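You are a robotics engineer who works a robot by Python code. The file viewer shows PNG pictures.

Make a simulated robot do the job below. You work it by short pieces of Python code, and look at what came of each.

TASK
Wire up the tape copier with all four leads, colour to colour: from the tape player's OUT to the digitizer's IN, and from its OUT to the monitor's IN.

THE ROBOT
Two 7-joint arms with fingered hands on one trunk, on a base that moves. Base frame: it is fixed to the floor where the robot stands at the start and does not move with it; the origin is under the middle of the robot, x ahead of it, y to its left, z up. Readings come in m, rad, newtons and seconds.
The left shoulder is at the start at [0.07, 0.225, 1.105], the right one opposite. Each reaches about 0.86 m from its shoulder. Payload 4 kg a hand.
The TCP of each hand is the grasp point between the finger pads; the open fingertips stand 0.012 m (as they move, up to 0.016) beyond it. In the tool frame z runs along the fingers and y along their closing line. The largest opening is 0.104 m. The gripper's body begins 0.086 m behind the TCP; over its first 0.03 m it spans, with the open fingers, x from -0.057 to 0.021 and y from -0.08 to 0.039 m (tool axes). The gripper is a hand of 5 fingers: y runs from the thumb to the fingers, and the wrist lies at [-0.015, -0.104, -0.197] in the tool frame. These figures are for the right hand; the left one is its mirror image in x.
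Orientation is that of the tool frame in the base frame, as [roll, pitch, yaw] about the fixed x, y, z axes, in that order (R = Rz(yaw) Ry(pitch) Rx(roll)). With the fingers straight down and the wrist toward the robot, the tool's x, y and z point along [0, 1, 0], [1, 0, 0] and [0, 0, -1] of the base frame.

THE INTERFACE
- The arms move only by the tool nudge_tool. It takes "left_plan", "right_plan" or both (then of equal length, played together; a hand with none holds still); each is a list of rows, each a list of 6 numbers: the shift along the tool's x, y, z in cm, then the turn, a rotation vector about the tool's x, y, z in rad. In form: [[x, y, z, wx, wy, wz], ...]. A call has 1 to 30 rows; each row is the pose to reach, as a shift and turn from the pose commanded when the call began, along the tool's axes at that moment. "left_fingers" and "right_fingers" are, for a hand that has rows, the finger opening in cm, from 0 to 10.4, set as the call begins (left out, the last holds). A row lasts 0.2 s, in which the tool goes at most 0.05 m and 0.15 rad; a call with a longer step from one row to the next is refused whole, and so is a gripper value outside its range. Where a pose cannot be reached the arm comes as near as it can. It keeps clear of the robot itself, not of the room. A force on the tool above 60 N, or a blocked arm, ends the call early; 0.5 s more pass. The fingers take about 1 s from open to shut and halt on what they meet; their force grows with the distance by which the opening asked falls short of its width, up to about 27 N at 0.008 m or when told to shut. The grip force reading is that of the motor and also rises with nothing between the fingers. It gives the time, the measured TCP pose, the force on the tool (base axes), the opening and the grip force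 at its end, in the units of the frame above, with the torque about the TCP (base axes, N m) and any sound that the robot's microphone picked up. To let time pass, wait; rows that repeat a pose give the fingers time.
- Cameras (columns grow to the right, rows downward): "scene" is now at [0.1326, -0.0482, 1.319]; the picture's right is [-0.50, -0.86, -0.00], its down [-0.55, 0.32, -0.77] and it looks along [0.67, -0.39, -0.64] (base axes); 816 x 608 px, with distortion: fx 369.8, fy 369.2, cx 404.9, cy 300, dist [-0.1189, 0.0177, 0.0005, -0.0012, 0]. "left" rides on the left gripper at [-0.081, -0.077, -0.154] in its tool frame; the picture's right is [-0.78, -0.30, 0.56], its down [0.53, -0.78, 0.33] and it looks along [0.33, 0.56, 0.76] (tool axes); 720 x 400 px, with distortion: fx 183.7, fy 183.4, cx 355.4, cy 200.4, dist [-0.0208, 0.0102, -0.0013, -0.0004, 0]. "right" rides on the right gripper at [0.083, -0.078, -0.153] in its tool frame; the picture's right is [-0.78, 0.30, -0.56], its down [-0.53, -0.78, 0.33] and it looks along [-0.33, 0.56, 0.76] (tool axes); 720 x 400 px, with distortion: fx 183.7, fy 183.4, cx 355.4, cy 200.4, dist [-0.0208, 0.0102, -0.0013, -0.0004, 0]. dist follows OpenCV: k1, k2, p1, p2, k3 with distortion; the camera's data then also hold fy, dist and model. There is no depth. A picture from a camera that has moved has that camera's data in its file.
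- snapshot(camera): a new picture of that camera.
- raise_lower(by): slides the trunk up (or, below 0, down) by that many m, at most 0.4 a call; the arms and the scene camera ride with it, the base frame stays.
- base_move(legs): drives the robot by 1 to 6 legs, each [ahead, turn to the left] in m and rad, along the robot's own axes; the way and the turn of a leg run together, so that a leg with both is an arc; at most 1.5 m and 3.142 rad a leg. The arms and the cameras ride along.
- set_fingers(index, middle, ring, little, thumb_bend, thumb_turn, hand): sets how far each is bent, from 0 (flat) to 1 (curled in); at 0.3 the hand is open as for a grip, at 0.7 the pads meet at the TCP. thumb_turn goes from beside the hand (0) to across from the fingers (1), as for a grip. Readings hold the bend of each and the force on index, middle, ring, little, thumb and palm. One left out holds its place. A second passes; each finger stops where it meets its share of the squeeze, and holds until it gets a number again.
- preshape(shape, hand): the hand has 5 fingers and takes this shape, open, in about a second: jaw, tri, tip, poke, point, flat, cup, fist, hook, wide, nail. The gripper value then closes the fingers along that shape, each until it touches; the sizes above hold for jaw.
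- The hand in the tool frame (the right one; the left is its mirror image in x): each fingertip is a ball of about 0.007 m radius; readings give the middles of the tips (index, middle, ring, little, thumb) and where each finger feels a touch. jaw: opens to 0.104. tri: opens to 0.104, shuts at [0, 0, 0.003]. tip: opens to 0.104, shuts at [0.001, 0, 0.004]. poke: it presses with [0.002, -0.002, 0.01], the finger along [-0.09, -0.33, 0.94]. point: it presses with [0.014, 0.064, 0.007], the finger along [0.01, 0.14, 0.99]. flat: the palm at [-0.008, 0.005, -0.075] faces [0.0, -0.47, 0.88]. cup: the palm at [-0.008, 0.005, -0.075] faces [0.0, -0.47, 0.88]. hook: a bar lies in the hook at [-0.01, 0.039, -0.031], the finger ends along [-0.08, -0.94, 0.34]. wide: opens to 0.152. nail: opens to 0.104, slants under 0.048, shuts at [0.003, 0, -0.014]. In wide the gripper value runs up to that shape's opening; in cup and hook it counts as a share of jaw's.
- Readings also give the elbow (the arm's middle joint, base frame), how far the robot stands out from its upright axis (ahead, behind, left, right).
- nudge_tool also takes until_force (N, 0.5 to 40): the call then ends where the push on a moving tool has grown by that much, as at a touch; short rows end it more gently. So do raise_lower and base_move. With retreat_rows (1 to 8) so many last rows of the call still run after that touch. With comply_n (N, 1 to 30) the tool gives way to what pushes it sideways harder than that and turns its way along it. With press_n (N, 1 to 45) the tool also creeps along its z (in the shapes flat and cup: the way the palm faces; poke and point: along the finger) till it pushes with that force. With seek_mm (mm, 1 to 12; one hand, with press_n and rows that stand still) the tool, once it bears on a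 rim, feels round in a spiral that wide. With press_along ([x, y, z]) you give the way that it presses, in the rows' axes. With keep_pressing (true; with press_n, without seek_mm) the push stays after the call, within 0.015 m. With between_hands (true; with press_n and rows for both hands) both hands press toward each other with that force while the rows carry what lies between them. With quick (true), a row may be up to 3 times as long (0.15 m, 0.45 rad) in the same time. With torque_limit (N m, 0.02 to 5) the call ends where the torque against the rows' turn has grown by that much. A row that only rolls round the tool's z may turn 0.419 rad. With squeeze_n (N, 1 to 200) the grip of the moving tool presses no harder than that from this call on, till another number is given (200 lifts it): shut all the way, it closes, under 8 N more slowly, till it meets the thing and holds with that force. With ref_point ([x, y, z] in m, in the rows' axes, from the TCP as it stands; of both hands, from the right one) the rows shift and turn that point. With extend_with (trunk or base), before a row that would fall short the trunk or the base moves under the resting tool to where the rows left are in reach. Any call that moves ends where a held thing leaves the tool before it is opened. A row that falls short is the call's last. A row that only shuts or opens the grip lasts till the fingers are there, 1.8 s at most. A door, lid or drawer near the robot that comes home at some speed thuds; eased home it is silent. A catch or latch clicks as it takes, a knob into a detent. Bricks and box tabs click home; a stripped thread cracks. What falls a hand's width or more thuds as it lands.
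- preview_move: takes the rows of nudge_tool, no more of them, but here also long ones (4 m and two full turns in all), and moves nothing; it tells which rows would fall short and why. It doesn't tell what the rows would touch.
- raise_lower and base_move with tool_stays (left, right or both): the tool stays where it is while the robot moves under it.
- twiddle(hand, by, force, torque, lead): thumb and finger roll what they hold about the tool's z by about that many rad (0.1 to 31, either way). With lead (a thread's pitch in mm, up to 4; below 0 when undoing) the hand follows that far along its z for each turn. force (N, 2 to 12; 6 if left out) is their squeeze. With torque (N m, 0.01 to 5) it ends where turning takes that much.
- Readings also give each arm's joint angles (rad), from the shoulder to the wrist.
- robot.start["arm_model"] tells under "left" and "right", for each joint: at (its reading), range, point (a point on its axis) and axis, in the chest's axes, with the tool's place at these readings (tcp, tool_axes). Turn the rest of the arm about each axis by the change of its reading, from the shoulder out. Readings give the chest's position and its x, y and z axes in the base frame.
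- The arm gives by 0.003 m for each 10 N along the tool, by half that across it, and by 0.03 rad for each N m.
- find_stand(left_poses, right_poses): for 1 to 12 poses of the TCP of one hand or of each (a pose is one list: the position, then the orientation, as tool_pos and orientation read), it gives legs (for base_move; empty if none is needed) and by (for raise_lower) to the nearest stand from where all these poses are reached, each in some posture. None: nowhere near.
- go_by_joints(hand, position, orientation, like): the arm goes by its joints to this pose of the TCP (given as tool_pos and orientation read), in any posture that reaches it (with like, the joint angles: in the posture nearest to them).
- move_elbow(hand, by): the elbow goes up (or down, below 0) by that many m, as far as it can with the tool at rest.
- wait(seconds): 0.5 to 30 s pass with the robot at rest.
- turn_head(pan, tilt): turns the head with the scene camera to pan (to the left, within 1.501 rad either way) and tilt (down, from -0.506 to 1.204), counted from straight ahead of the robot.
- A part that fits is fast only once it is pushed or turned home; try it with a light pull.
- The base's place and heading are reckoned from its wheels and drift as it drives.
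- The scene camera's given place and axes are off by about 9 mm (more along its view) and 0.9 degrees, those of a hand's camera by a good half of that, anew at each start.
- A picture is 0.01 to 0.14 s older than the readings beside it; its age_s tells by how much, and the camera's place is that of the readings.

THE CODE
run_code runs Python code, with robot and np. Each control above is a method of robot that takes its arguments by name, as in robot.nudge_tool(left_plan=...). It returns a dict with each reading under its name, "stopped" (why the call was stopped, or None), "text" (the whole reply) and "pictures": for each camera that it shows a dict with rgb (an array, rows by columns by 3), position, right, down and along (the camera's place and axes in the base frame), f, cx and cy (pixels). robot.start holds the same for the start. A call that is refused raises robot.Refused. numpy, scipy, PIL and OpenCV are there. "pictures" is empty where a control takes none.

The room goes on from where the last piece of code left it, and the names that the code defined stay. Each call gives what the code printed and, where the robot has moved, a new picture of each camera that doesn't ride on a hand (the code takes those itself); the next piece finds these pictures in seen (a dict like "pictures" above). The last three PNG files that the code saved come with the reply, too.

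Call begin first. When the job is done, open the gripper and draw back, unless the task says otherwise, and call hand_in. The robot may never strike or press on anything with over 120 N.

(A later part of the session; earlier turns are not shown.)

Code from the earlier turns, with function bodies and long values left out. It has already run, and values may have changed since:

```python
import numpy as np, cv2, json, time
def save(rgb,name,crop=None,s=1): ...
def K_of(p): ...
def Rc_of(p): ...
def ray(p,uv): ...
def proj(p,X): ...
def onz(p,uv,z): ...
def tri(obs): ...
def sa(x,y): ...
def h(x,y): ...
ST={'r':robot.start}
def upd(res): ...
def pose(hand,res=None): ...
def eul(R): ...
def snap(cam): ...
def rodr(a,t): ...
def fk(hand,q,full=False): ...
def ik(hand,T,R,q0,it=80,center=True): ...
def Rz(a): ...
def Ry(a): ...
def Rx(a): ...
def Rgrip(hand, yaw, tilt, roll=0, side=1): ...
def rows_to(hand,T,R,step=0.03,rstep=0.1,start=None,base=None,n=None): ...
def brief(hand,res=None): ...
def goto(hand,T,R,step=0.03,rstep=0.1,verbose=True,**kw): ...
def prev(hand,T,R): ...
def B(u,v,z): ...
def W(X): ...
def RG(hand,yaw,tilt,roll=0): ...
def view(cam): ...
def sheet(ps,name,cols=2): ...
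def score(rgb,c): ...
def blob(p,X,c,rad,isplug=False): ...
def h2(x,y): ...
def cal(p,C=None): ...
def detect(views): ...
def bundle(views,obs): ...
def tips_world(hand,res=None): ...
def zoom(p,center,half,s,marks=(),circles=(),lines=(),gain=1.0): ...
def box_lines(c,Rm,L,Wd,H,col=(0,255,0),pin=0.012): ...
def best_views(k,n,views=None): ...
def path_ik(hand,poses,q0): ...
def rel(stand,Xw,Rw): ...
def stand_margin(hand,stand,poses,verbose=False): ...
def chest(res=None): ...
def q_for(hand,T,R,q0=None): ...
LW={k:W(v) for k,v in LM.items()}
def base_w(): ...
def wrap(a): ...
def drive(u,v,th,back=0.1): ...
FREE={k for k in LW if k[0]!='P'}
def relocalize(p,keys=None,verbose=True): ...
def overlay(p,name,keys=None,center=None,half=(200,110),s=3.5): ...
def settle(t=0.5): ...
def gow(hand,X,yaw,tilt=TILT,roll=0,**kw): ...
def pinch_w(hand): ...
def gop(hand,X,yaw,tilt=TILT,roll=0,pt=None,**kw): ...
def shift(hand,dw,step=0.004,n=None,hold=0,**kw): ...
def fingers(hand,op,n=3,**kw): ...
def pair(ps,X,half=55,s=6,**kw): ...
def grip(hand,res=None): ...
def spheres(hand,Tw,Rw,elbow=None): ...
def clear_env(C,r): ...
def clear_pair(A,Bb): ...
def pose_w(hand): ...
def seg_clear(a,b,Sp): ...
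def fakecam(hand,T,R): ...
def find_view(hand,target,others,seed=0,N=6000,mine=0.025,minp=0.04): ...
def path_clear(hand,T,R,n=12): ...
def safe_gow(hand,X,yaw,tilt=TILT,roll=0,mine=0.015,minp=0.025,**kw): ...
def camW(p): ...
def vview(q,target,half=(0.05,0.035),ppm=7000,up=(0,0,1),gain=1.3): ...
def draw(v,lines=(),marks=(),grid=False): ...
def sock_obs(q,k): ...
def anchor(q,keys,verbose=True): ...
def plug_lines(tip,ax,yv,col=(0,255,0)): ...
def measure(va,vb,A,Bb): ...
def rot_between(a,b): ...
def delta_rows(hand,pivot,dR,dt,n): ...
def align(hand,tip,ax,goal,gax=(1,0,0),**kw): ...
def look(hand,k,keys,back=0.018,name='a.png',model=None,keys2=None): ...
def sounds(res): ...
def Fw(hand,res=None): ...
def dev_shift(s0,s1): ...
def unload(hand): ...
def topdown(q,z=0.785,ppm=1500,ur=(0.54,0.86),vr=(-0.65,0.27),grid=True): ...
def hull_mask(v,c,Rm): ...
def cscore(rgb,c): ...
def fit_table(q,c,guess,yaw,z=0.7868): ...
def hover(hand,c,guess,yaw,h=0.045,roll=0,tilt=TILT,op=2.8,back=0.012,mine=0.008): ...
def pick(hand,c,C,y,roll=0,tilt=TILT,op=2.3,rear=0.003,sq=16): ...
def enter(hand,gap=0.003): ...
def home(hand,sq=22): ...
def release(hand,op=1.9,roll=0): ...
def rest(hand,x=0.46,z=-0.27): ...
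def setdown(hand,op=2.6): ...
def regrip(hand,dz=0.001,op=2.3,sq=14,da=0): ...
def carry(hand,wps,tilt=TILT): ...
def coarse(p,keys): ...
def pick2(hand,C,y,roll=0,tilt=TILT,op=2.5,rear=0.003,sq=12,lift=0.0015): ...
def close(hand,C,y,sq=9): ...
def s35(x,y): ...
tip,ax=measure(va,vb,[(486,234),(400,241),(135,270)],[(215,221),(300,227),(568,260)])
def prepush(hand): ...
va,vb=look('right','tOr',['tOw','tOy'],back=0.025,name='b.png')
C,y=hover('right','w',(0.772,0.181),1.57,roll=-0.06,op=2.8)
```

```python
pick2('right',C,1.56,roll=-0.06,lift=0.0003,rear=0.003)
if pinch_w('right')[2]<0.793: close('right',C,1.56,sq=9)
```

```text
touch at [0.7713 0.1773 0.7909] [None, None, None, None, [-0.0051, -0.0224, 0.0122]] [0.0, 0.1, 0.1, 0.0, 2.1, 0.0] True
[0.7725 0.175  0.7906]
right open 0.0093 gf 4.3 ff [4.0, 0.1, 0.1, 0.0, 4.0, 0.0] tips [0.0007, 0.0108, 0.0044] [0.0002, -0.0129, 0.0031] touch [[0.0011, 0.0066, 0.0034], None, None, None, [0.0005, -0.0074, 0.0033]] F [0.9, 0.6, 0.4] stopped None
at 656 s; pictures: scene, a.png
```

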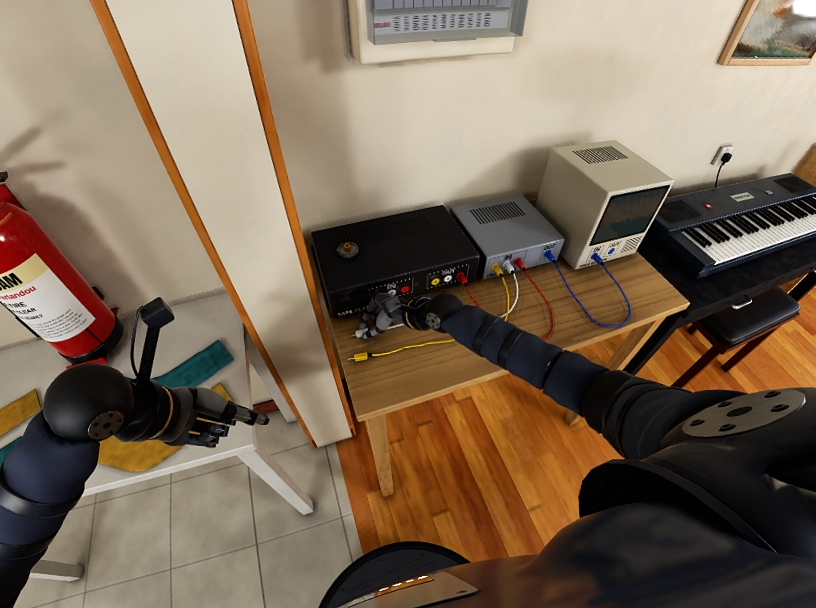

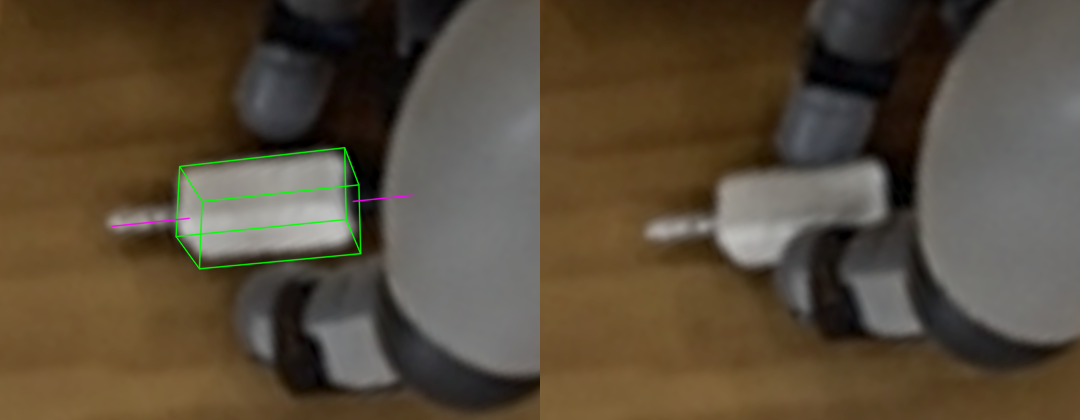

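```python
shift('right',(-0.015,-0.003,0.045),step=0.008); grip('right')
ok=carry('right',[((0.735,0.12,0.85),0.95,0),((0.745,0.03,0.85),0.35,-0.05)]); brief('right')
s=view('scene'); p=view('left'); save(np.vstack([topdown(camW(s),vr=(-0.5,0.3)),topdown(camW(p),vr=(-0.5,0.3))]),'a.png')
```

```text
right open 0.0103 gf 4.0 ff [4.0, 0.0, 0.0, 0.0, 4.0, 0.1] tips [0.0007, 0.0108, 0.0044] [0.0019, -0.0134, 0.004] touch [[0.0008, 0.0059, 0.0044], None, None, None, [0.0018, -0.0072, 0.0032]] F [-0.1, 0.1, 0.5] stopped None
clear (np.float64(0.024), np.float64(0.212)) right err mm [ 0.3  1.3 -0.9] rad [-0.005  0.005  0.001] F [-0.4, 0.4, 0.2] stopped None
clear (np.float64(0.058), np.float64(0.216)) right err mm [ 1.8 -0.1  1.5] rad [ 0.004 -0.008 -0.001] F [0.3, 0.4, 0.0] stopped None
right open 0.0085 gf 4.0 ff [3.7, 0.0, 0.1, 0.0, 3.9, 0.1] tips [0.0007, 0.0108, 0.0044] [0.0003, -0.0135, 0.0026] touch [[0.0006, 0.0062, 0.0043], None, None, None, [0.0006, -0.0069, 0.0032]] F [0.1, -0.6, 0.4] stopped None
right pos [0.8284, -0.1895, 0.8516] F [0.1, -0.6, 0.4] open 0.0085 ff [3.7, 0.0, 0.1, 0.0, 3.9, 0.1] q [0.084, 0.215, -0.239, 1.799, -0.497, -1.257, 1.799] elb [0.3878, -0.1062, 0.9373] stopped None
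at 662 s; pictures: scene, a.png
```

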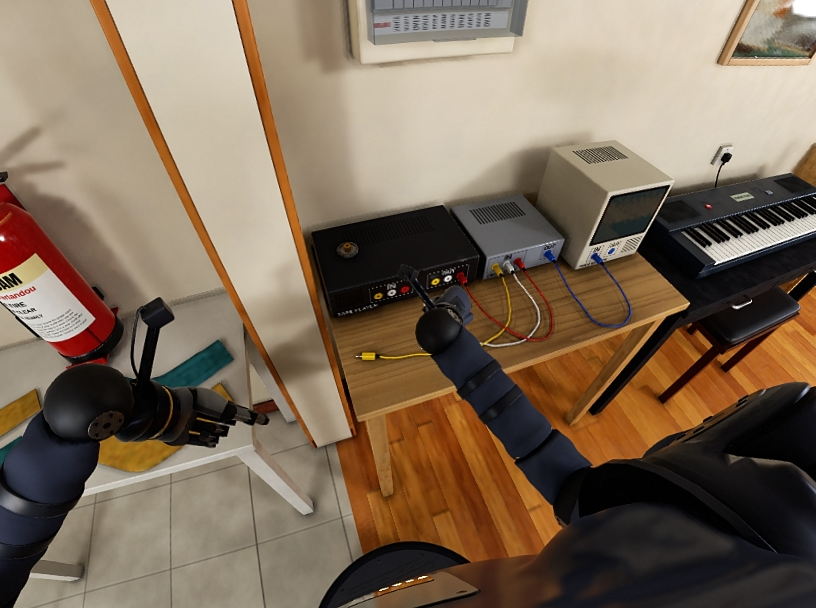

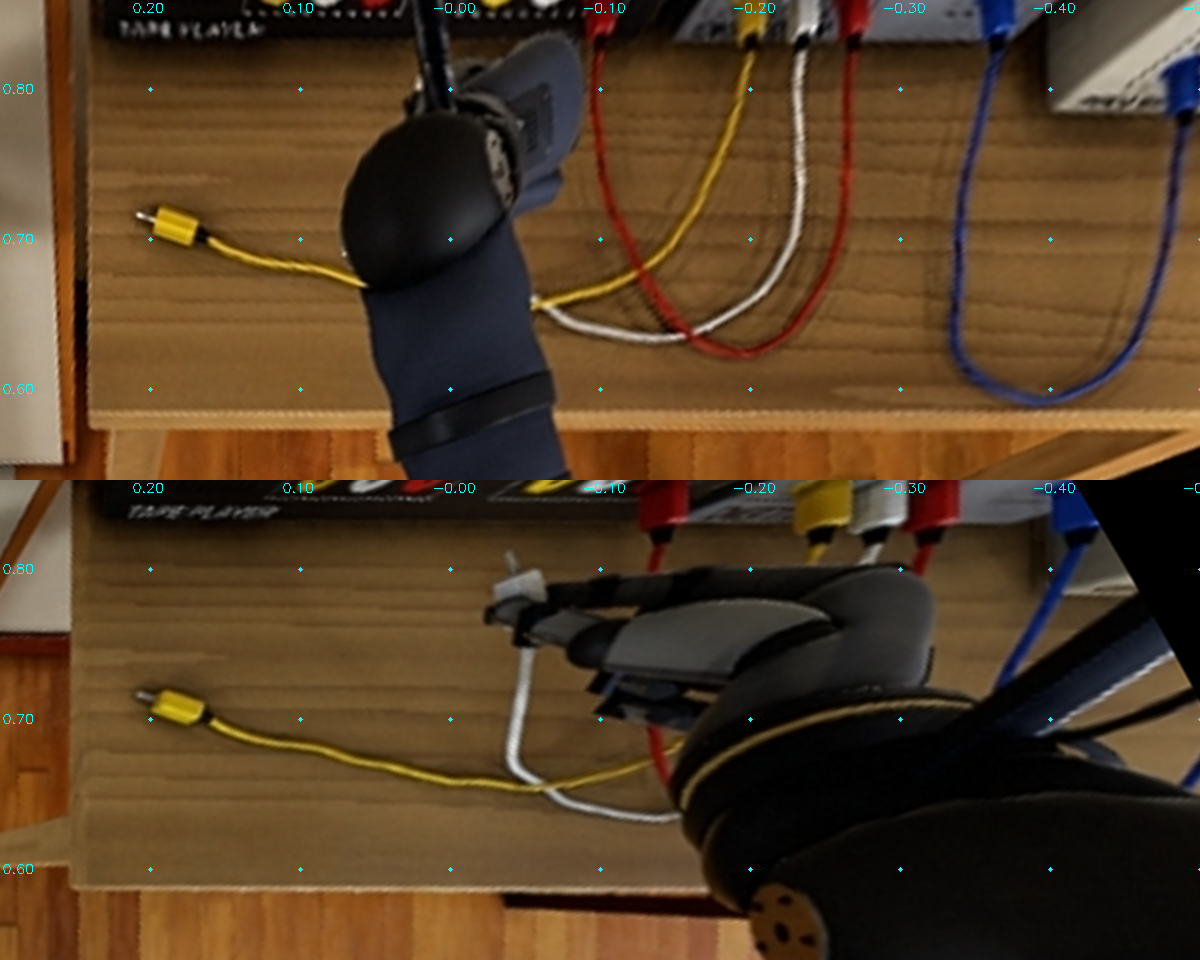

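```python
ok=carry('right',[((0.768,-0.044,0.842),0,-0.1),((0.782,-0.049,0.827),0,-0.1)]); brief('right')
T=np.array([0.585,0.205,0.875]); ytr=(-0.78,0.3,-1.42)
safe_gow('left',T,*ytr,step=0.02,rstep=0.08); settle()
va,vb=look('right','tOw',['tOw','tOy'],back=0.033)
```

```text
clear (np.float64(0.049), np.float64(0.217)) right err mm [-2.6 -0.3 -1.3] rad [ 0.     0.006 -0.002] F [-0.4, 0.6, 0.4] stopped None
clear (np.float64(0.034), np.float64(0.243)) right err mm [1.7 0.1 0.2] rad [0.004 0.001 0.008] F [-0.3, 0.3, -0.2] stopped None
right open 0.0085 gf 4.0 ff [3.8, 0.1, 0.1, 0.1, 3.9, 0.0] tips [0.0007, 0.0108, 0.0044] [0.0003, -0.0135, 0.0026] touch [[0.0014, 0.0056, 0.0042], None, None, None, [0.0012, -0.0069, 0.0038]] F [-0.5, 0.0, 1.0] stopped None
right pos [0.8448, -0.2764, 0.8291] F [-0.5, 0.0, 1.0] open 0.0085 ff [3.8, 0.1, 0.1, 0.1, 3.9, 0.0] q [0.258, 0.222, -0.236, 1.482, -0.642, -1.354, 2.094] elb [0.4373, -0.121, 0.9509] stopped None
clear (np.float64(0.046), np.float64(0.096))
left err mm [ 0.1  0.7 -0.8] rad [-0.002 -0.003  0.003] F [1.1, 0.3, 0.6] stopped None
[('tOw', [-0.8, -1.2], 0.97), ('tOy', [-1.0, -2.2], 0.95)]
 rot [ 0.0039 -0.0067 -0.0048]
[('tOw', [0.6, 2.0], 0.98), ('tOy', [-0.4, 1.5], 0.94)]
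 rot [ 0.0043  0.0005 -0.0005]
at 668 s; pictures: scene, a.png
```

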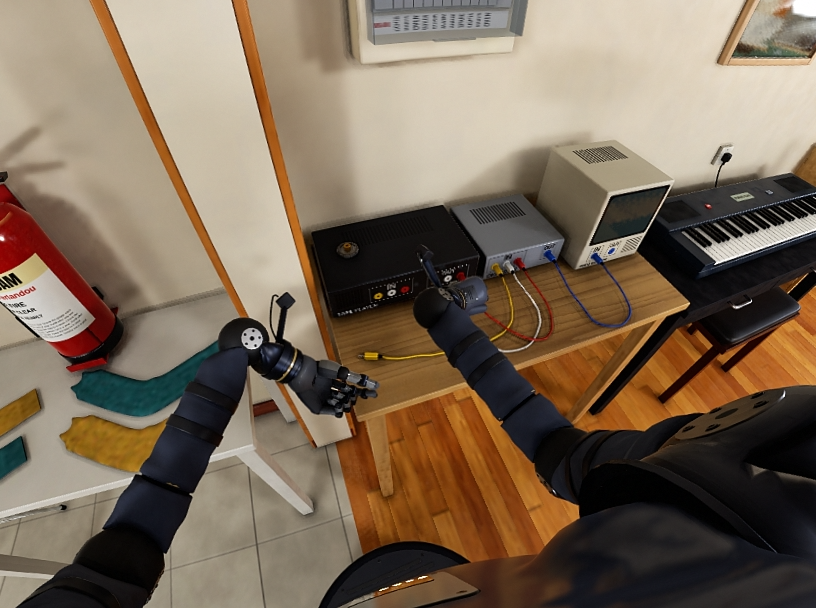

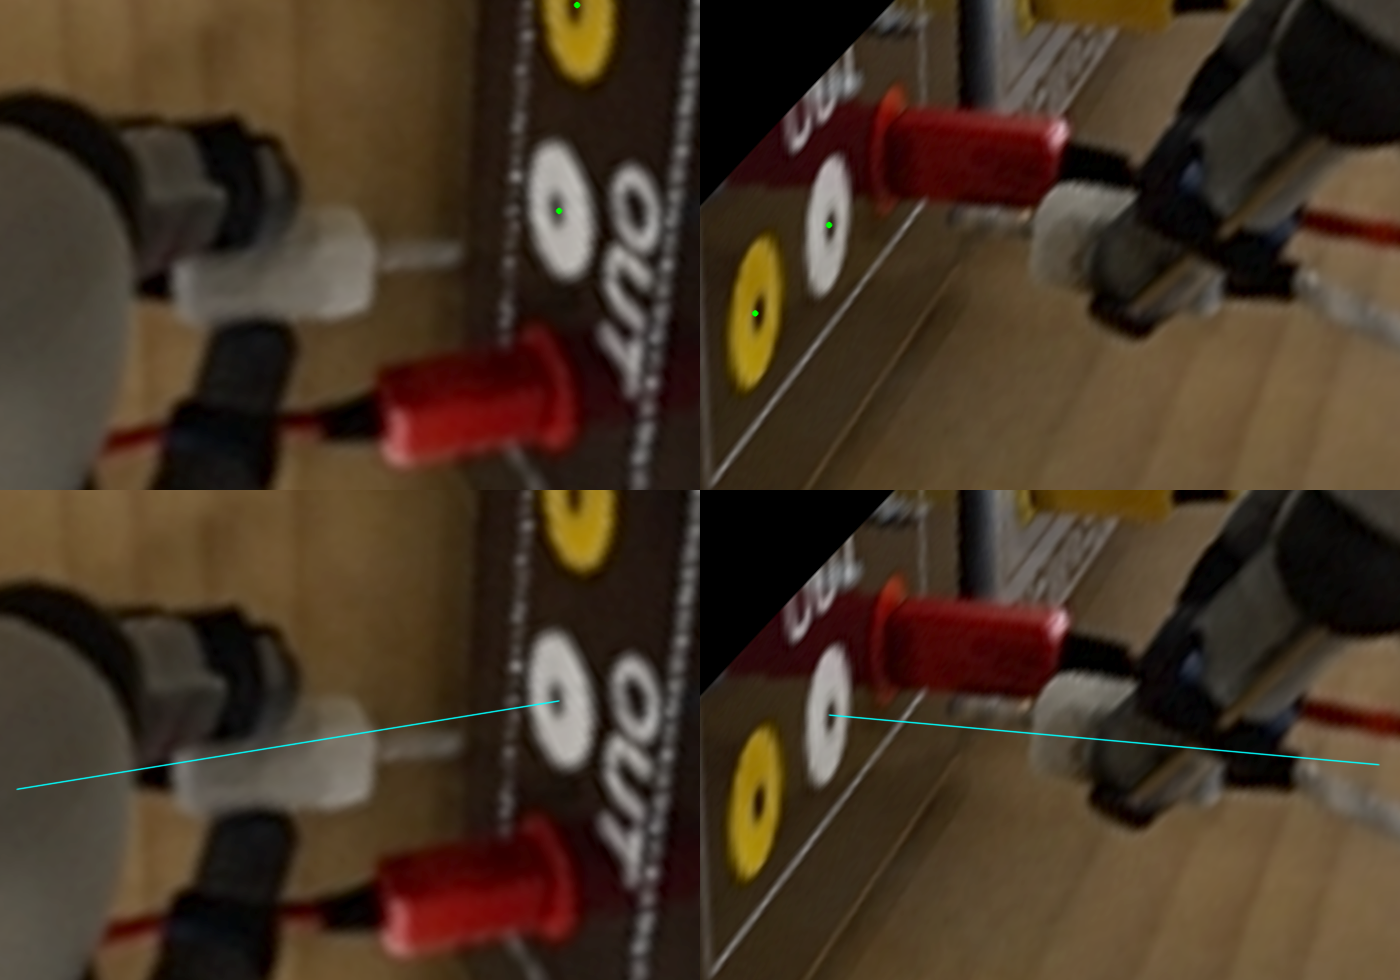

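```python
tip,ax=measure(va,vb,[(463,251),(374,259),(108,287)],[(248,213),(333,227),(597,279)])
print(tip-LW['tOw'])
align('right',tip,ax,LW['tOw']-[0.006,0,0],until_force=4); grip('right')
va,vb=look('right','tOw',['tOw','tOy'],back=0.025)
```

```text
[ 0.8147 -0.0514  0.826 ] [array([-3.1,  0.3]), array([-2.9, -1.1])]
[ 0.8016 -0.0508  0.8251] [array([-0.8,  0.1]), array([-0.8, -0.2])]
[ 0.7637 -0.0509  0.8208] [array([-3.7,  0.7]), array([-3.6, -0.5])]
len 0.05126796233669444
yaw -0.011 pitch 0.102
[-0.0169 -0.0027  0.0025]
right open 0.0085 gf 4.0 ff [3.8, 0.0, 0.0, 0.0, 3.9, 0.0] tips [0.0007, 0.0108, 0.0044] [0.0003, -0.0135, 0.0026] touch [[0.0011, 0.0065, 0.0037], None, None, None, [0.0015, -0.0074, 0.0032]] F [-0.3, 0.5, 0.3] stopped None
[('tOw', [-1.5, -1.7], 0.96), ('tOy', [-1.4, -3.3], 0.88)]
 rot [ 0.0045 -0.008  -0.0067]
[('tOw', [0.3, 1.8], 0.97), ('tOy', [-0.0, 1.1], 0.95)]
 rot [ 0.0039 -0.0006 -0.0009]
at 670 s; pictures: scene, a.png
```

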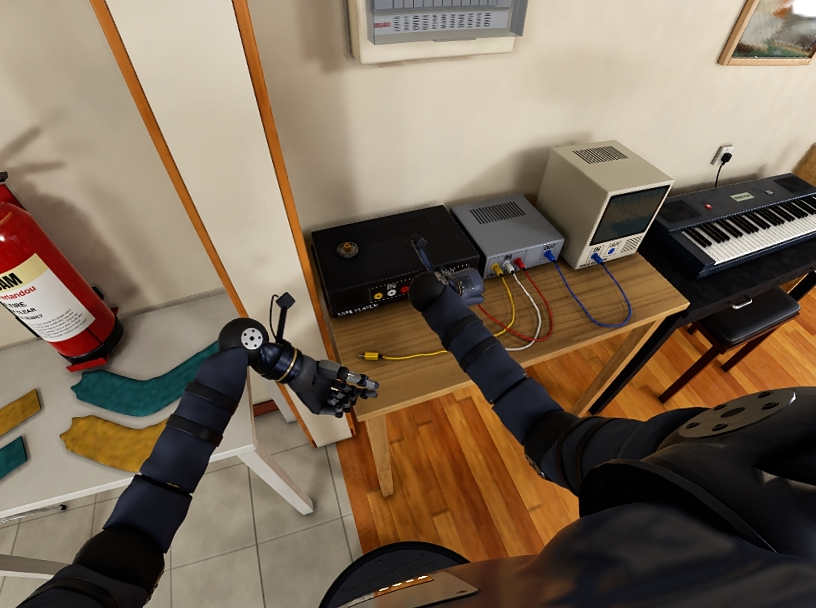

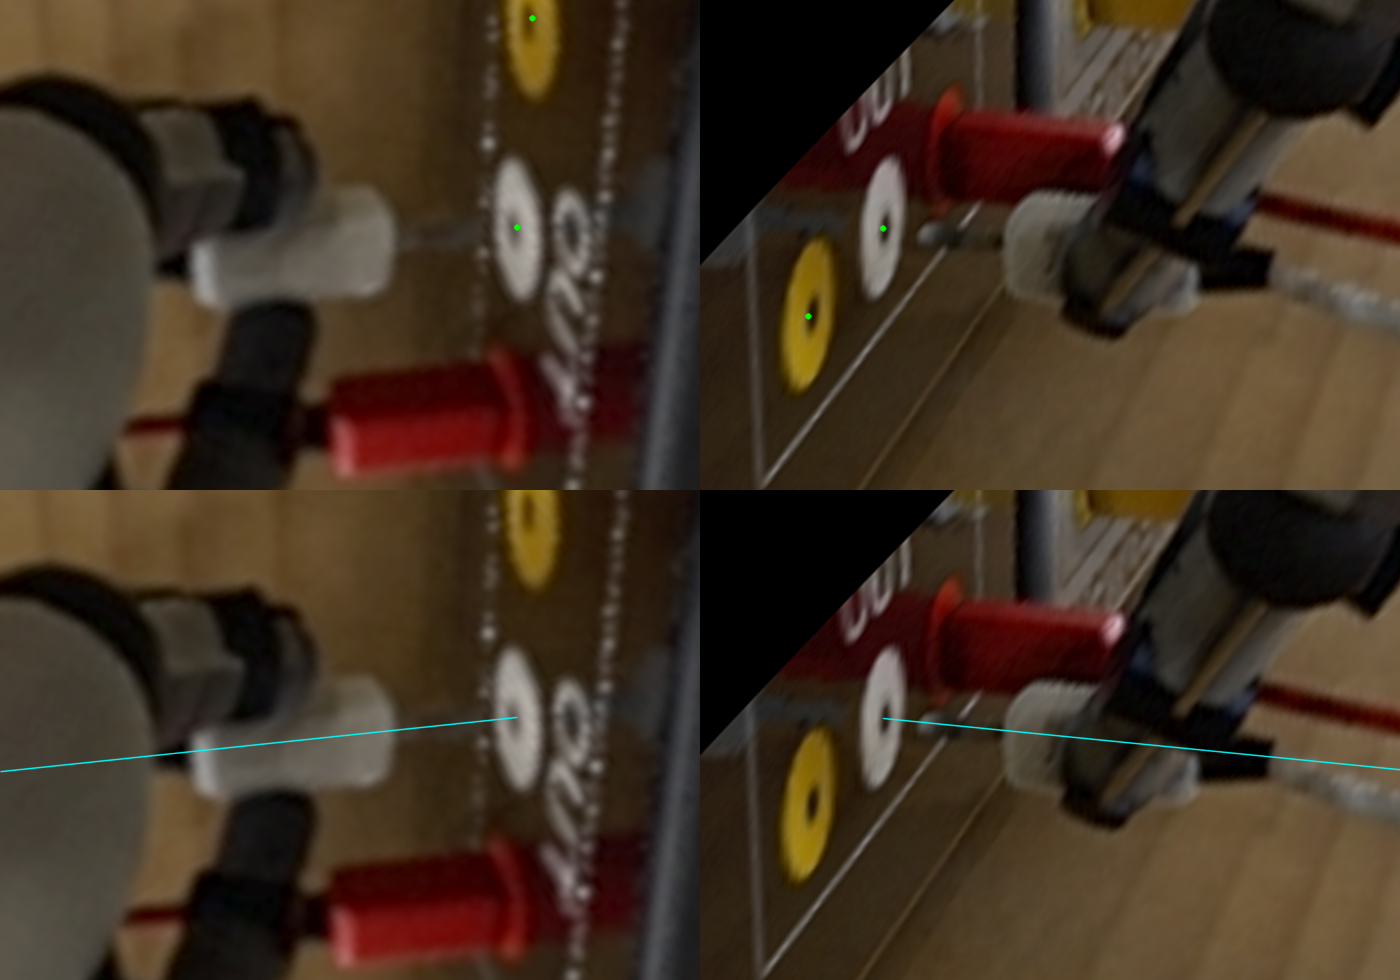

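```python
d=enter('right',gap=0.005); grip('right')
va,vb=look('right','tOw',['tOy'],back=0.025)
```

```text
entered mm 6.5 [11.5 -0.7 -1.2] [-1.  -0.1 -0.7] True []
right open 0.0109 gf 4.5 ff [4.2, 0.0, 0.0, 0.1, 4.1, 0.0] tips [0.0007, 0.0108, 0.0044] [0.0017, -0.0127, 0.003] touch [[0.0007, 0.0056, 0.0043], None, None, None, [0.0016, -0.0068, 0.0023]] F [-0.7, 0.3, 0.5] stopped None
no anchor
[('tOy', [0.1, 0.5], 0.87)]
 rot [ 0.0011  0.0005 -0.0001]
at 674 s; pictures: scene, a.png
```

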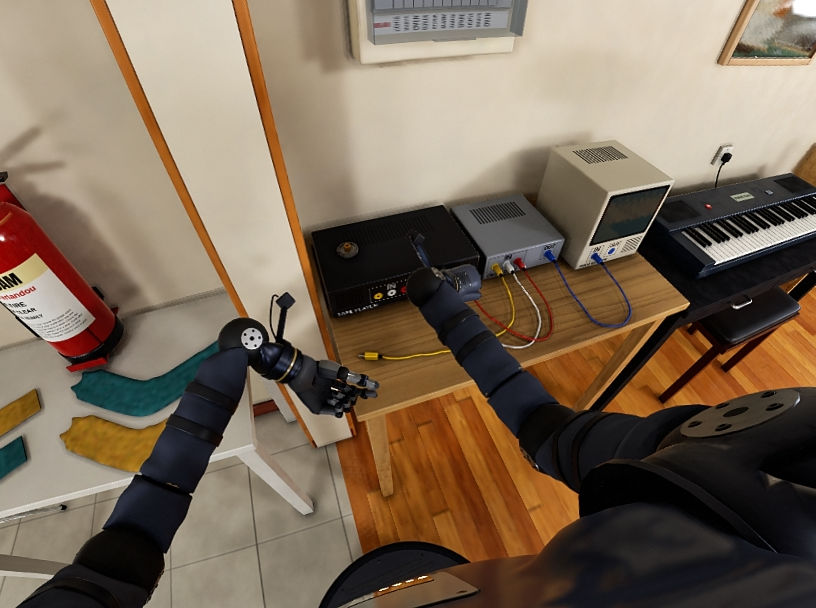

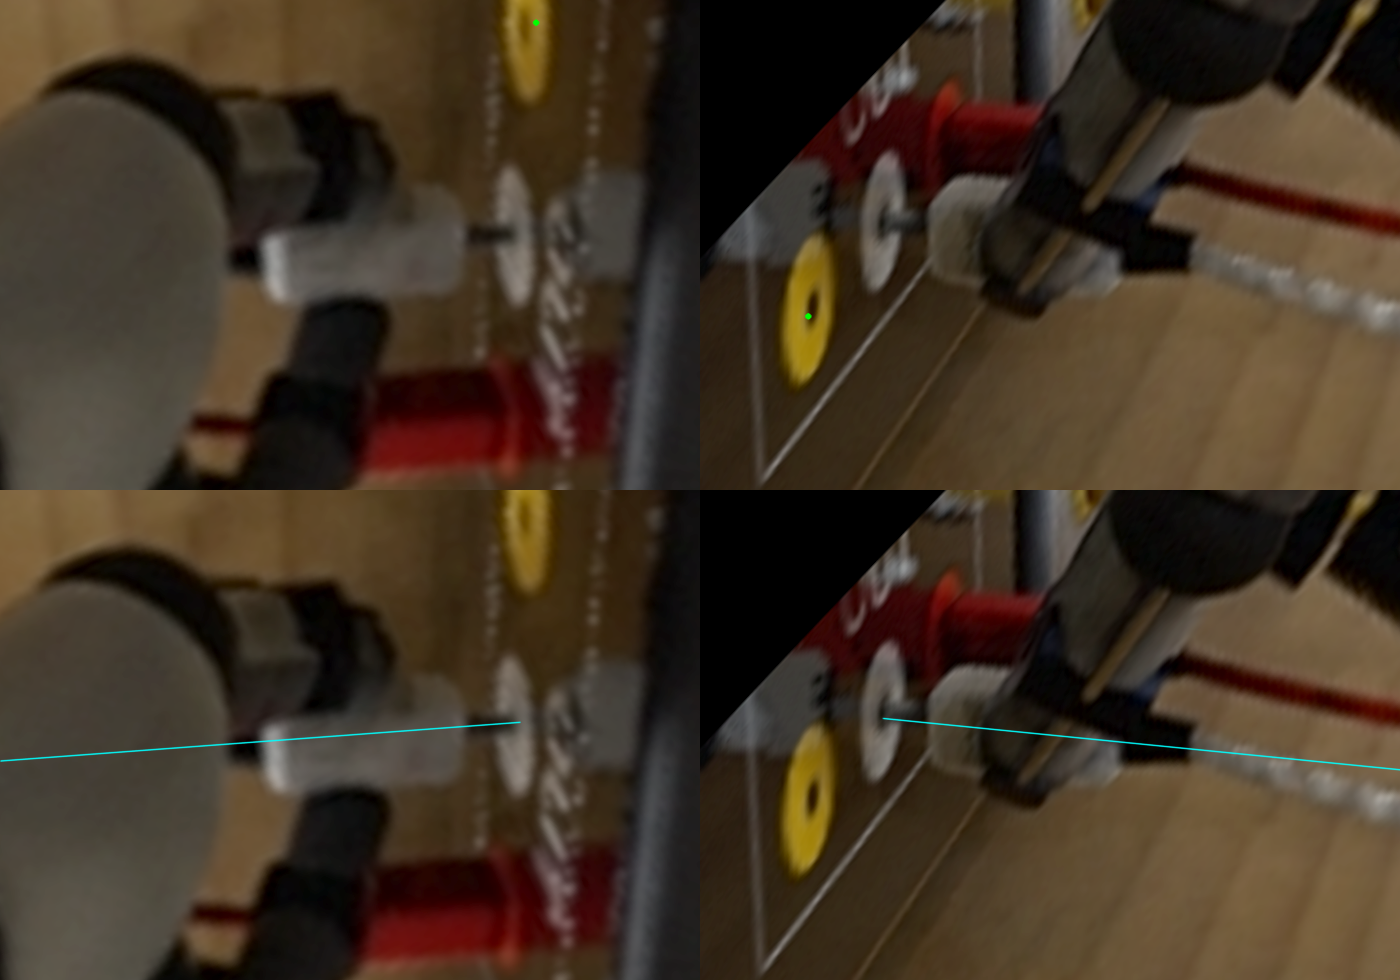

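```python
if prepush('right'): print(home('right',sq=20))
va,vb=look('right','tOw',['tOy'],back=0.025)
```

```text
[] [14.2 -0.   1.1] [-2.3 -0.3 -0. ]
right open 0.0082 gf 11.9 ff [12.0, 0.1, 0.1, 0.1, 11.5, 0.0] tips [0.0007, 0.0108, 0.0044] [0.001, -0.012, 0.0026] touch [[0.0006, 0.0066, 0.0042], None, None, None, [0.0007, -0.0063, 0.0026]] F [-2.7, 0.0, -0.5] stopped None
[] [15.6 -0.4  0.8] [-6.3 -0.8  0.4]
right open 0.0084 gf 12.2 ff [12.3, 0.0, 0.0, 0.1, 11.5, 0.0] tips [0.0007, 0.0108, 0.0044] [0.0001, -0.0123, 0.0033] touch [[0.001, 0.0075, 0.003], None, None, None, [0.0006, -0.0062, 0.0026]] F [-6.6, 1.3, 0.8] stopped None
right open 0.0081 gf 20.4 ff [18.1, 0.0, 0.0, 0.1, 17.5, 0.0] tips [0.0007, 0.0108, 0.0044] [0.0008, -0.0109, 0.0031] touch [[0.0013, 0.0071, 0.0041], None, None, None, [0.0015, -0.006, 0.0034]] F [-5.2, 1.3, 1.5] stopped None
[] depth 13.3 [-9.4 -0.3  1.3] None
['heard: snap'] depth 16.1 [-8.4 -0.1  0.3] None
[] depth 16.4 [-10.4  -0.1  -0. ] None
right open 0.008 gf 19.3 ff [18.1, 0.0, 0.0, 0.1, 18.3, 0.0] tips [0.0007, 0.0108, 0.0044] [0.0001, -0.0111, 0.0032] touch [[0.0013, 0.0068, 0.0043], None, None, None, [0.0004, -0.0063, 0.0031]] F [-10.2, 2.1, -0.2] stopped None
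True
no anchor
[('tOy', [-2.5, 0.1], 0.89)]
 rot [0.003  0.0001 0.0022]
at 681 s; pictures: scene, a.png
```

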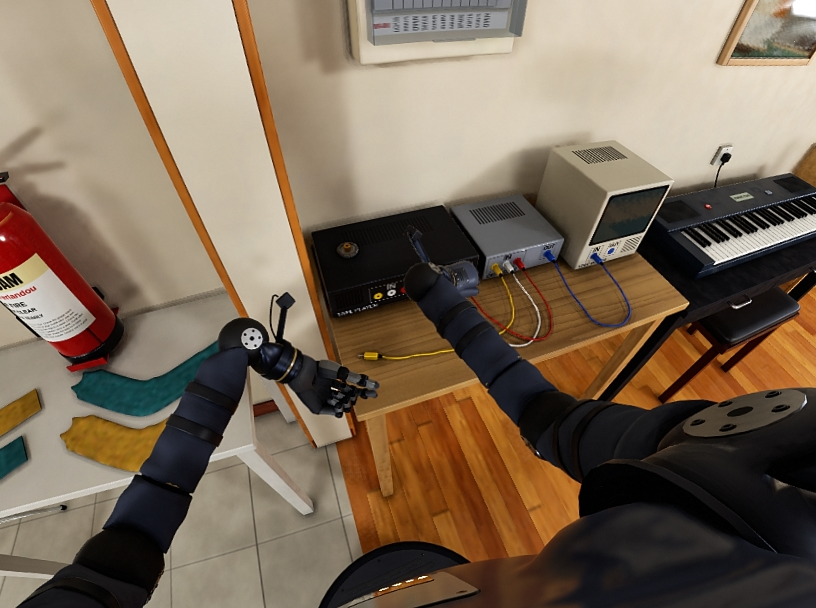

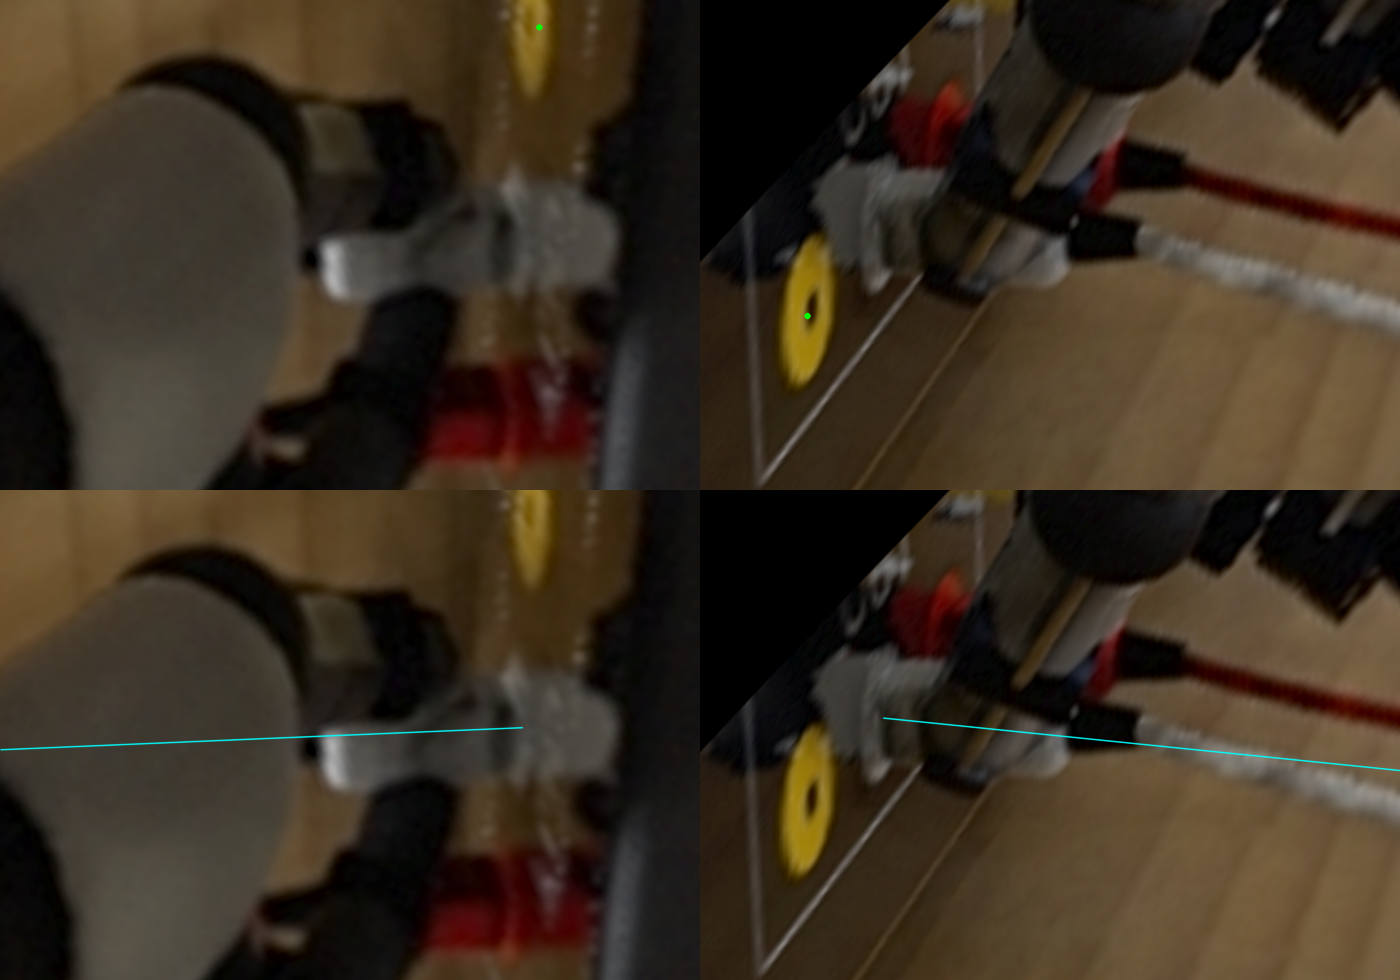

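```python
release('right',op=1.8,roll=-0.1); FREE.discard('tOw')
va,vb=look('right','tOw',['tOy'],back=0.025,name='b.png')
safe_gow('left',(0.55,0.38,0.96),-0.9,0.5,-0.7,step=0.02,rstep=0.08)
s=view('scene'); C0,y0,im=fit_table(camW(s),'y',onz(camW(s),(370,356),0.787),1.3)
safe_gow('right',(0.69,0.08,0.90),1.0,step=0.02)
C,y=hover('right','y',C0,1.3,op=2.8); brief('right')
```

```text
unload [-10.5   0.5  -0.1]
unload [-5.5 -0.8 -1.3]
unload [-2.4 -0.4 -2.1]
unload [-0.8 -0.6 -1.6]
right open 0.0171 gf 0.1 ff [0.0, 0.0, 0.0, 0.0, 0.0, 0.0] tips [0.0017, 0.016, 0.0033] [0.0006, -0.0168, 0.0032] touch None F [0.5, -0.2, 0.2] stopped None
None []
None []
no anchor
[('tOy', [-4.2, 0.4], 0.87)]
 rot [0.0057 0.0004 0.0036]
clear (np.float64(0.045), np.float64(0.139))
left err mm [-0.3  2.1 -1.7] rad [-0.001 -0.001  0.   ] F [0.3, 0.4, 0.2] stopped None
plug [0.7064 0.178  0.7868] yaw 1.189 fill 0.92
clear (np.float64(0.051), np.float64(0.249))
right err mm [-0.7  0.1  1. ] rad [ 0.001 -0.     0.005] F [-0.9, 0.2, -0.2] stopped None
clear (np.float64(0.041), np.float64(0.179))
right err mm [-1.9 -1.3 -0.6] rad [ 0.002 -0.003  0.006] F [-0.2, -0.8, 0.5] stopped None
plug [0.7051 0.178  0.7868] yaw 1.191 fill 0.84
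right pos [0.804, -0.046, 0.836] F [-0.3, 0.3, -0.4] open 0.0254 ff [0.0, 0.1, 0.1, 0.0, 0.0, 0.1] q [0.072, 0.578, -0.496, 1.894, 0.274, -0.806, 1.246] elb [0.3575, -0.2135, 0.9761] stopped None
at 700 s; pictures: scene, b.png, a.png
```

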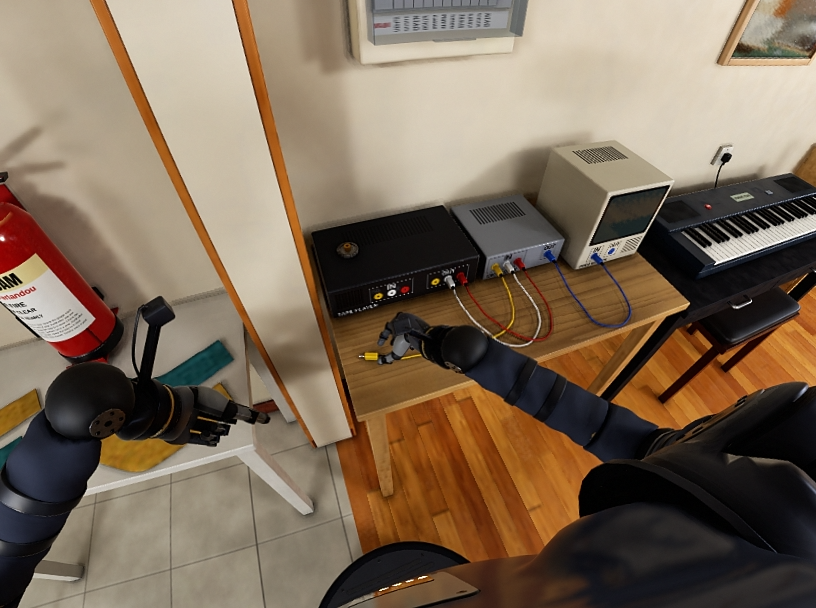

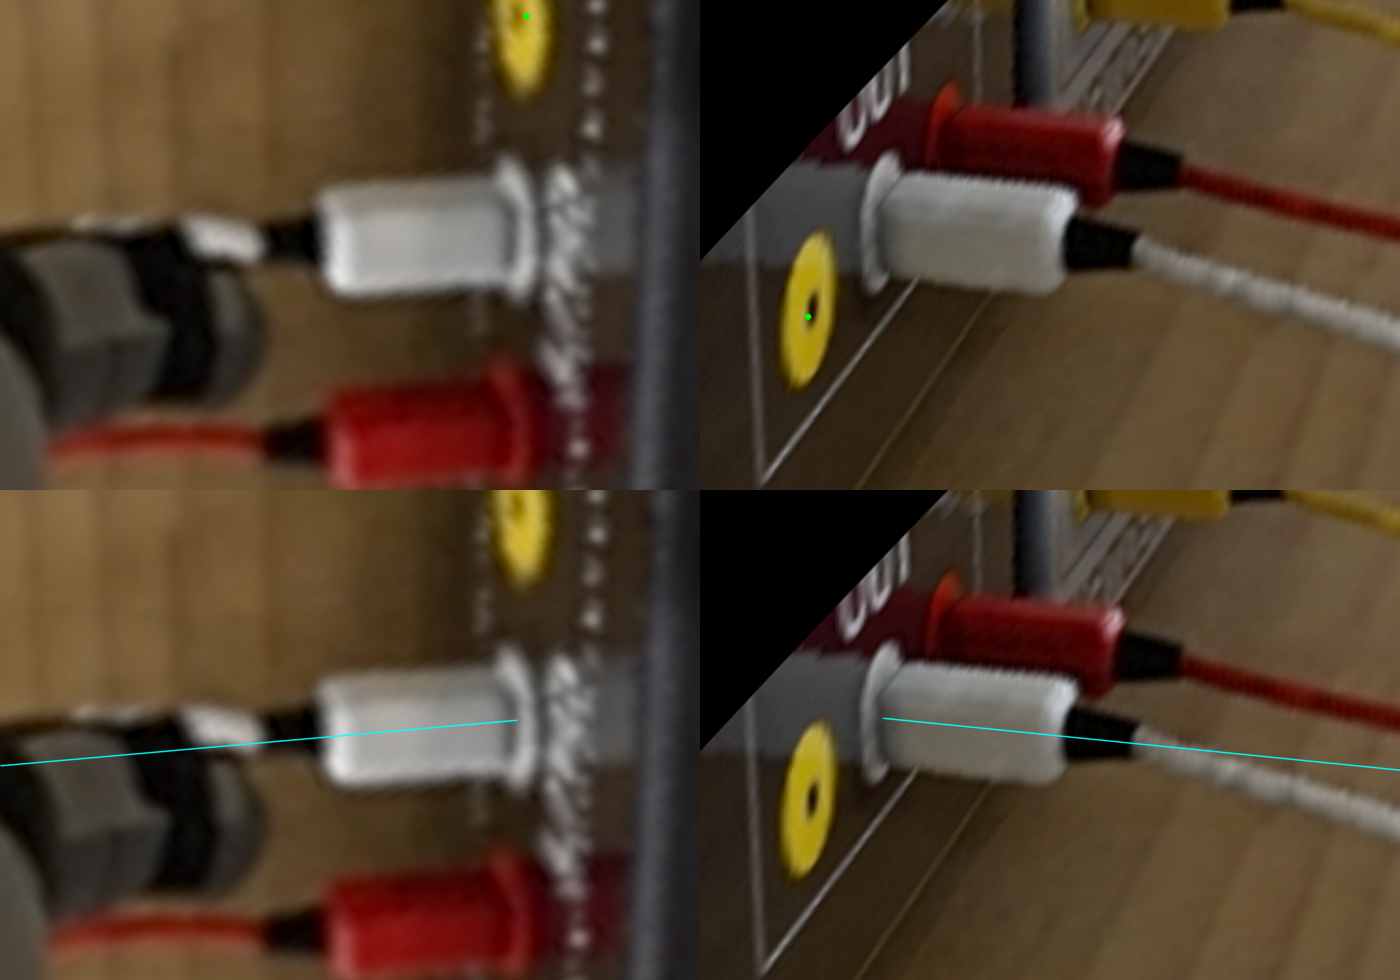

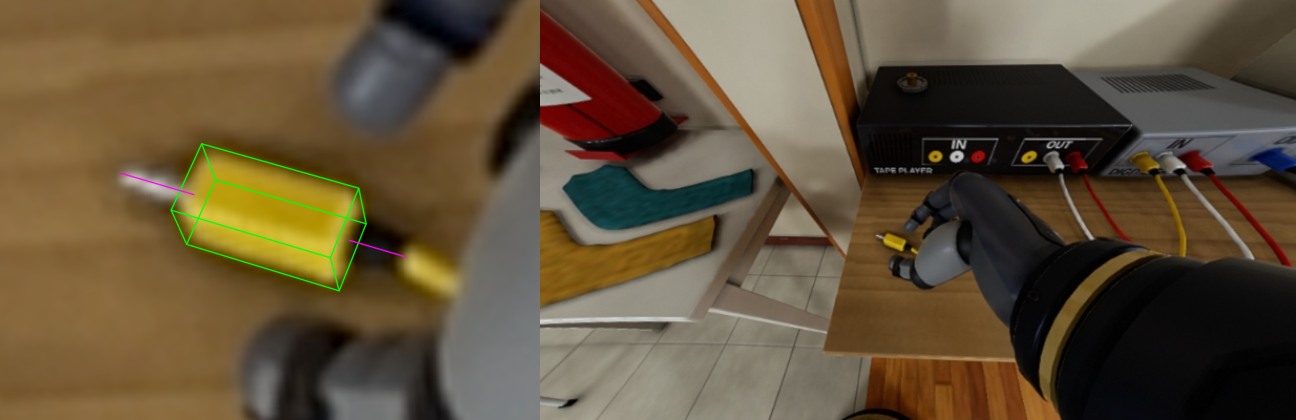

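```python
pick2('right',C,1.2,lift=0.0003,rear=0.0025)
if pinch_w('right')[2]<0.793: close('right',C,1.2,sq=9)
```

```text
touch at [0.7047 0.1763 0.7897] [None, None, None, None, [-0.0046, -0.022, 0.0117]] [0.0, 0.0, 0.1, 0.1, 1.0, 0.1] True
[0.705  0.1763 0.7901]
right open 0.0052 gf 4.0 ff [4.4, 0.1, 0.0, 0.0, 4.4, 0.0] tips [0.0018, 0.0092, 0.0046] [0.0005, -0.0147, 0.003] touch [[0.0007, 0.0036, 0.0046], None, None, None, [0.0005, -0.0085, 0.0026]] F [0.5, 0.4, -0.3] stopped None
at 712 s; pictures: scene, a.png
```

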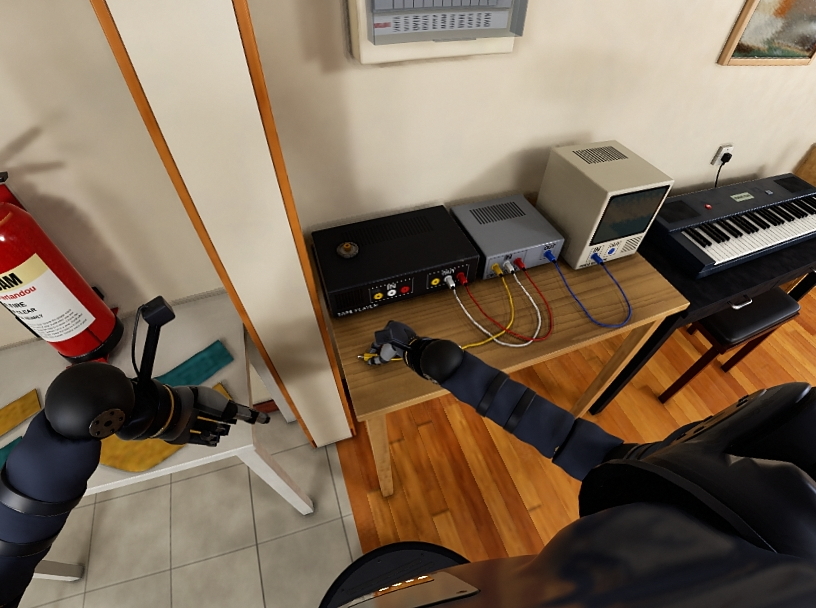

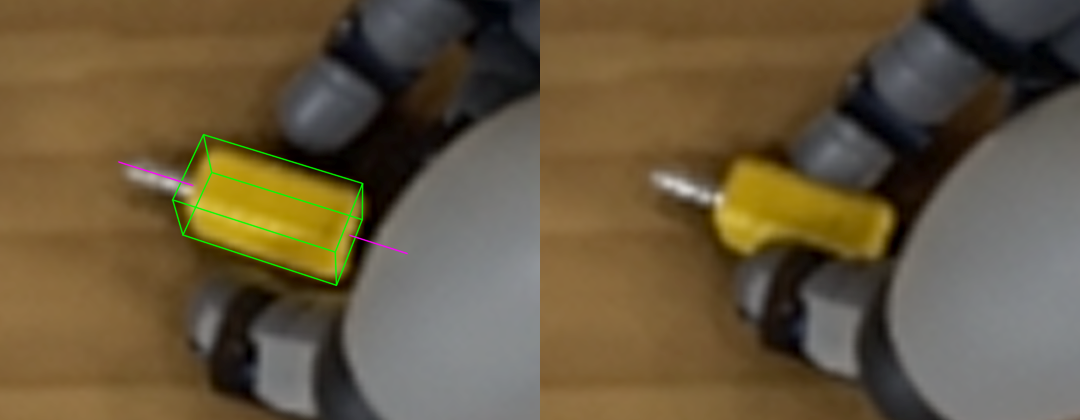

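```python
r=shift('right',(0,-0.003,0.045),step=0.008)
brief(r) if False else None
print(r['text'][:1500])
```

```text
clock: 713.8
left_tool_pos: [0.7374, 0.1983, 0.9609]
left_orientation: [-2.375, 0.375, 2.311]
left_contact_force: [0.4, -1.0, -0.6]
left_torque: [-0.03, -0.05, 0.02]
left_opening: 0.0202
left_finger_force: 0.1
left_shape: tip
left_bend: [0.62, 0.93, 0.95, 0.96, 0.62, 1.0]
left_finger forces: [0.0, 0.2, 0.0, 0.0, 0.0, 0.0]
left_fingertips: [[0.001, 0.017, 0.0047], [0.008, -0.0039, -0.0487], [0.0253, -0.0074, -0.0557], [0.0375, -0.0085, -0.0615], [-0.0005, -0.0177, 0.0031]]
left_joint angles: [0.461, 0.667, -0.665, 2.265, 0.885, -1.655, 1.957]
left_elbow: [0.6164, 0.5705, 1.0249]
right_tool_pos: [0.8296, -0.0437, 0.8378]
right_orientation: [-3.135, -0.653, 0.931]
right_contact_force: [-0.2, -0.1, -0.5]
right_torque: [-0.03, -0.02, 0.0]
right_opening: 0.0051
right_finger_force: 4.2
right_shape: tip
right_bend: [0.67, 0.98, 1.0, 1.0, 0.67, 1.0]
right_finger forces: [4.3, 0.1, 0.1, 0.0, 4.4, 0.1]
right_fingertips: [[0.0018, 0.0092, 0.0046], [-0.0094, -0.0025, -0.0552], [-0.025, -0.0069, -0.0615], [-0.0361, -0.0056, -0.0684], [0.0013, -0.015, 0.0037]]
right_touch: [[0.0011, 0.004, 0.0061], -, -, -, [0.0011, -0.0087, 0.0031]]
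right_joint angles: [0.108, 0.473, -0.476, 1.845, 0.173, -0.869, 1.299]
right_elbow: [0.3768, -0.1817, 0.9636]
right joints allow a turn about the tool's z of: [1.745, -5.76]
trunk travel left (down, up): [-0.752, 0.188]
robot x, y, heading: [0.3326, 0.1989, -0.207]
stands out: [0.565, 0.27, 0.497, 0.443]
chest position: [0.3309, 0.1994, 1.2576]
chest axes: [[0
at 714 s; pictures: scene
```

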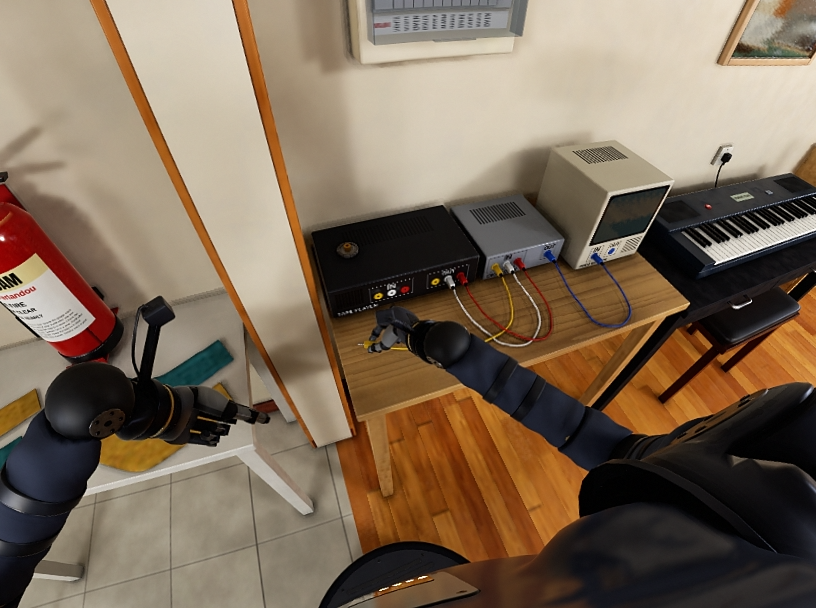

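```python
carry('right',[((0.725,0.12,0.85),0.8,0),((0.748,0.045,0.85),0.3,-0.05),((0.768,-0.012,0.842),0,-0.1),((0.782,-0.017,0.827),0,-0.1)])
```

```text
clear (np.float64(0.045), np.float64(0.171)) right err mm [-0.4 -2.1 -0. ] rad [ 0.009 -0.002  0.003] F [-0.4, -0.6, 0.0] stopped None
clear (np.float64(0.058), np.float64(0.195)) right err mm [ 1.2  2.7 -0.7] rad [-0.003 -0.002  0.005] F [-0.1, -1.2, 1.0] stopped None
clear (np.float64(0.049), np.float64(0.198)) right err mm [-2.6 -1.8  2.1] rad [ 0.001  0.006 -0.006] F [-0.4, 1.2, -0.8] stopped None
clear (np.float64(0.034), np.float64(0.211)) right err mm [-0.   1.2 -1.9] rad [-0.005  0.001  0.003] F [0.2, -0.3, 0.3] stopped None
right open 0.0059 gf 4.4 ff [4.4, 0.0, 0.0, 0.0, 4.5, 0.0] tips [0.0018, 0.0092, 0.0046] [0.0017, -0.0152, 0.0029] touch [[0.0021, 0.0031, 0.0052], None, None, None, [0.0013, -0.0089, 0.002]] F [1.3, 0.0, 0.0] stopped None
at 720 s; pictures: scene
```

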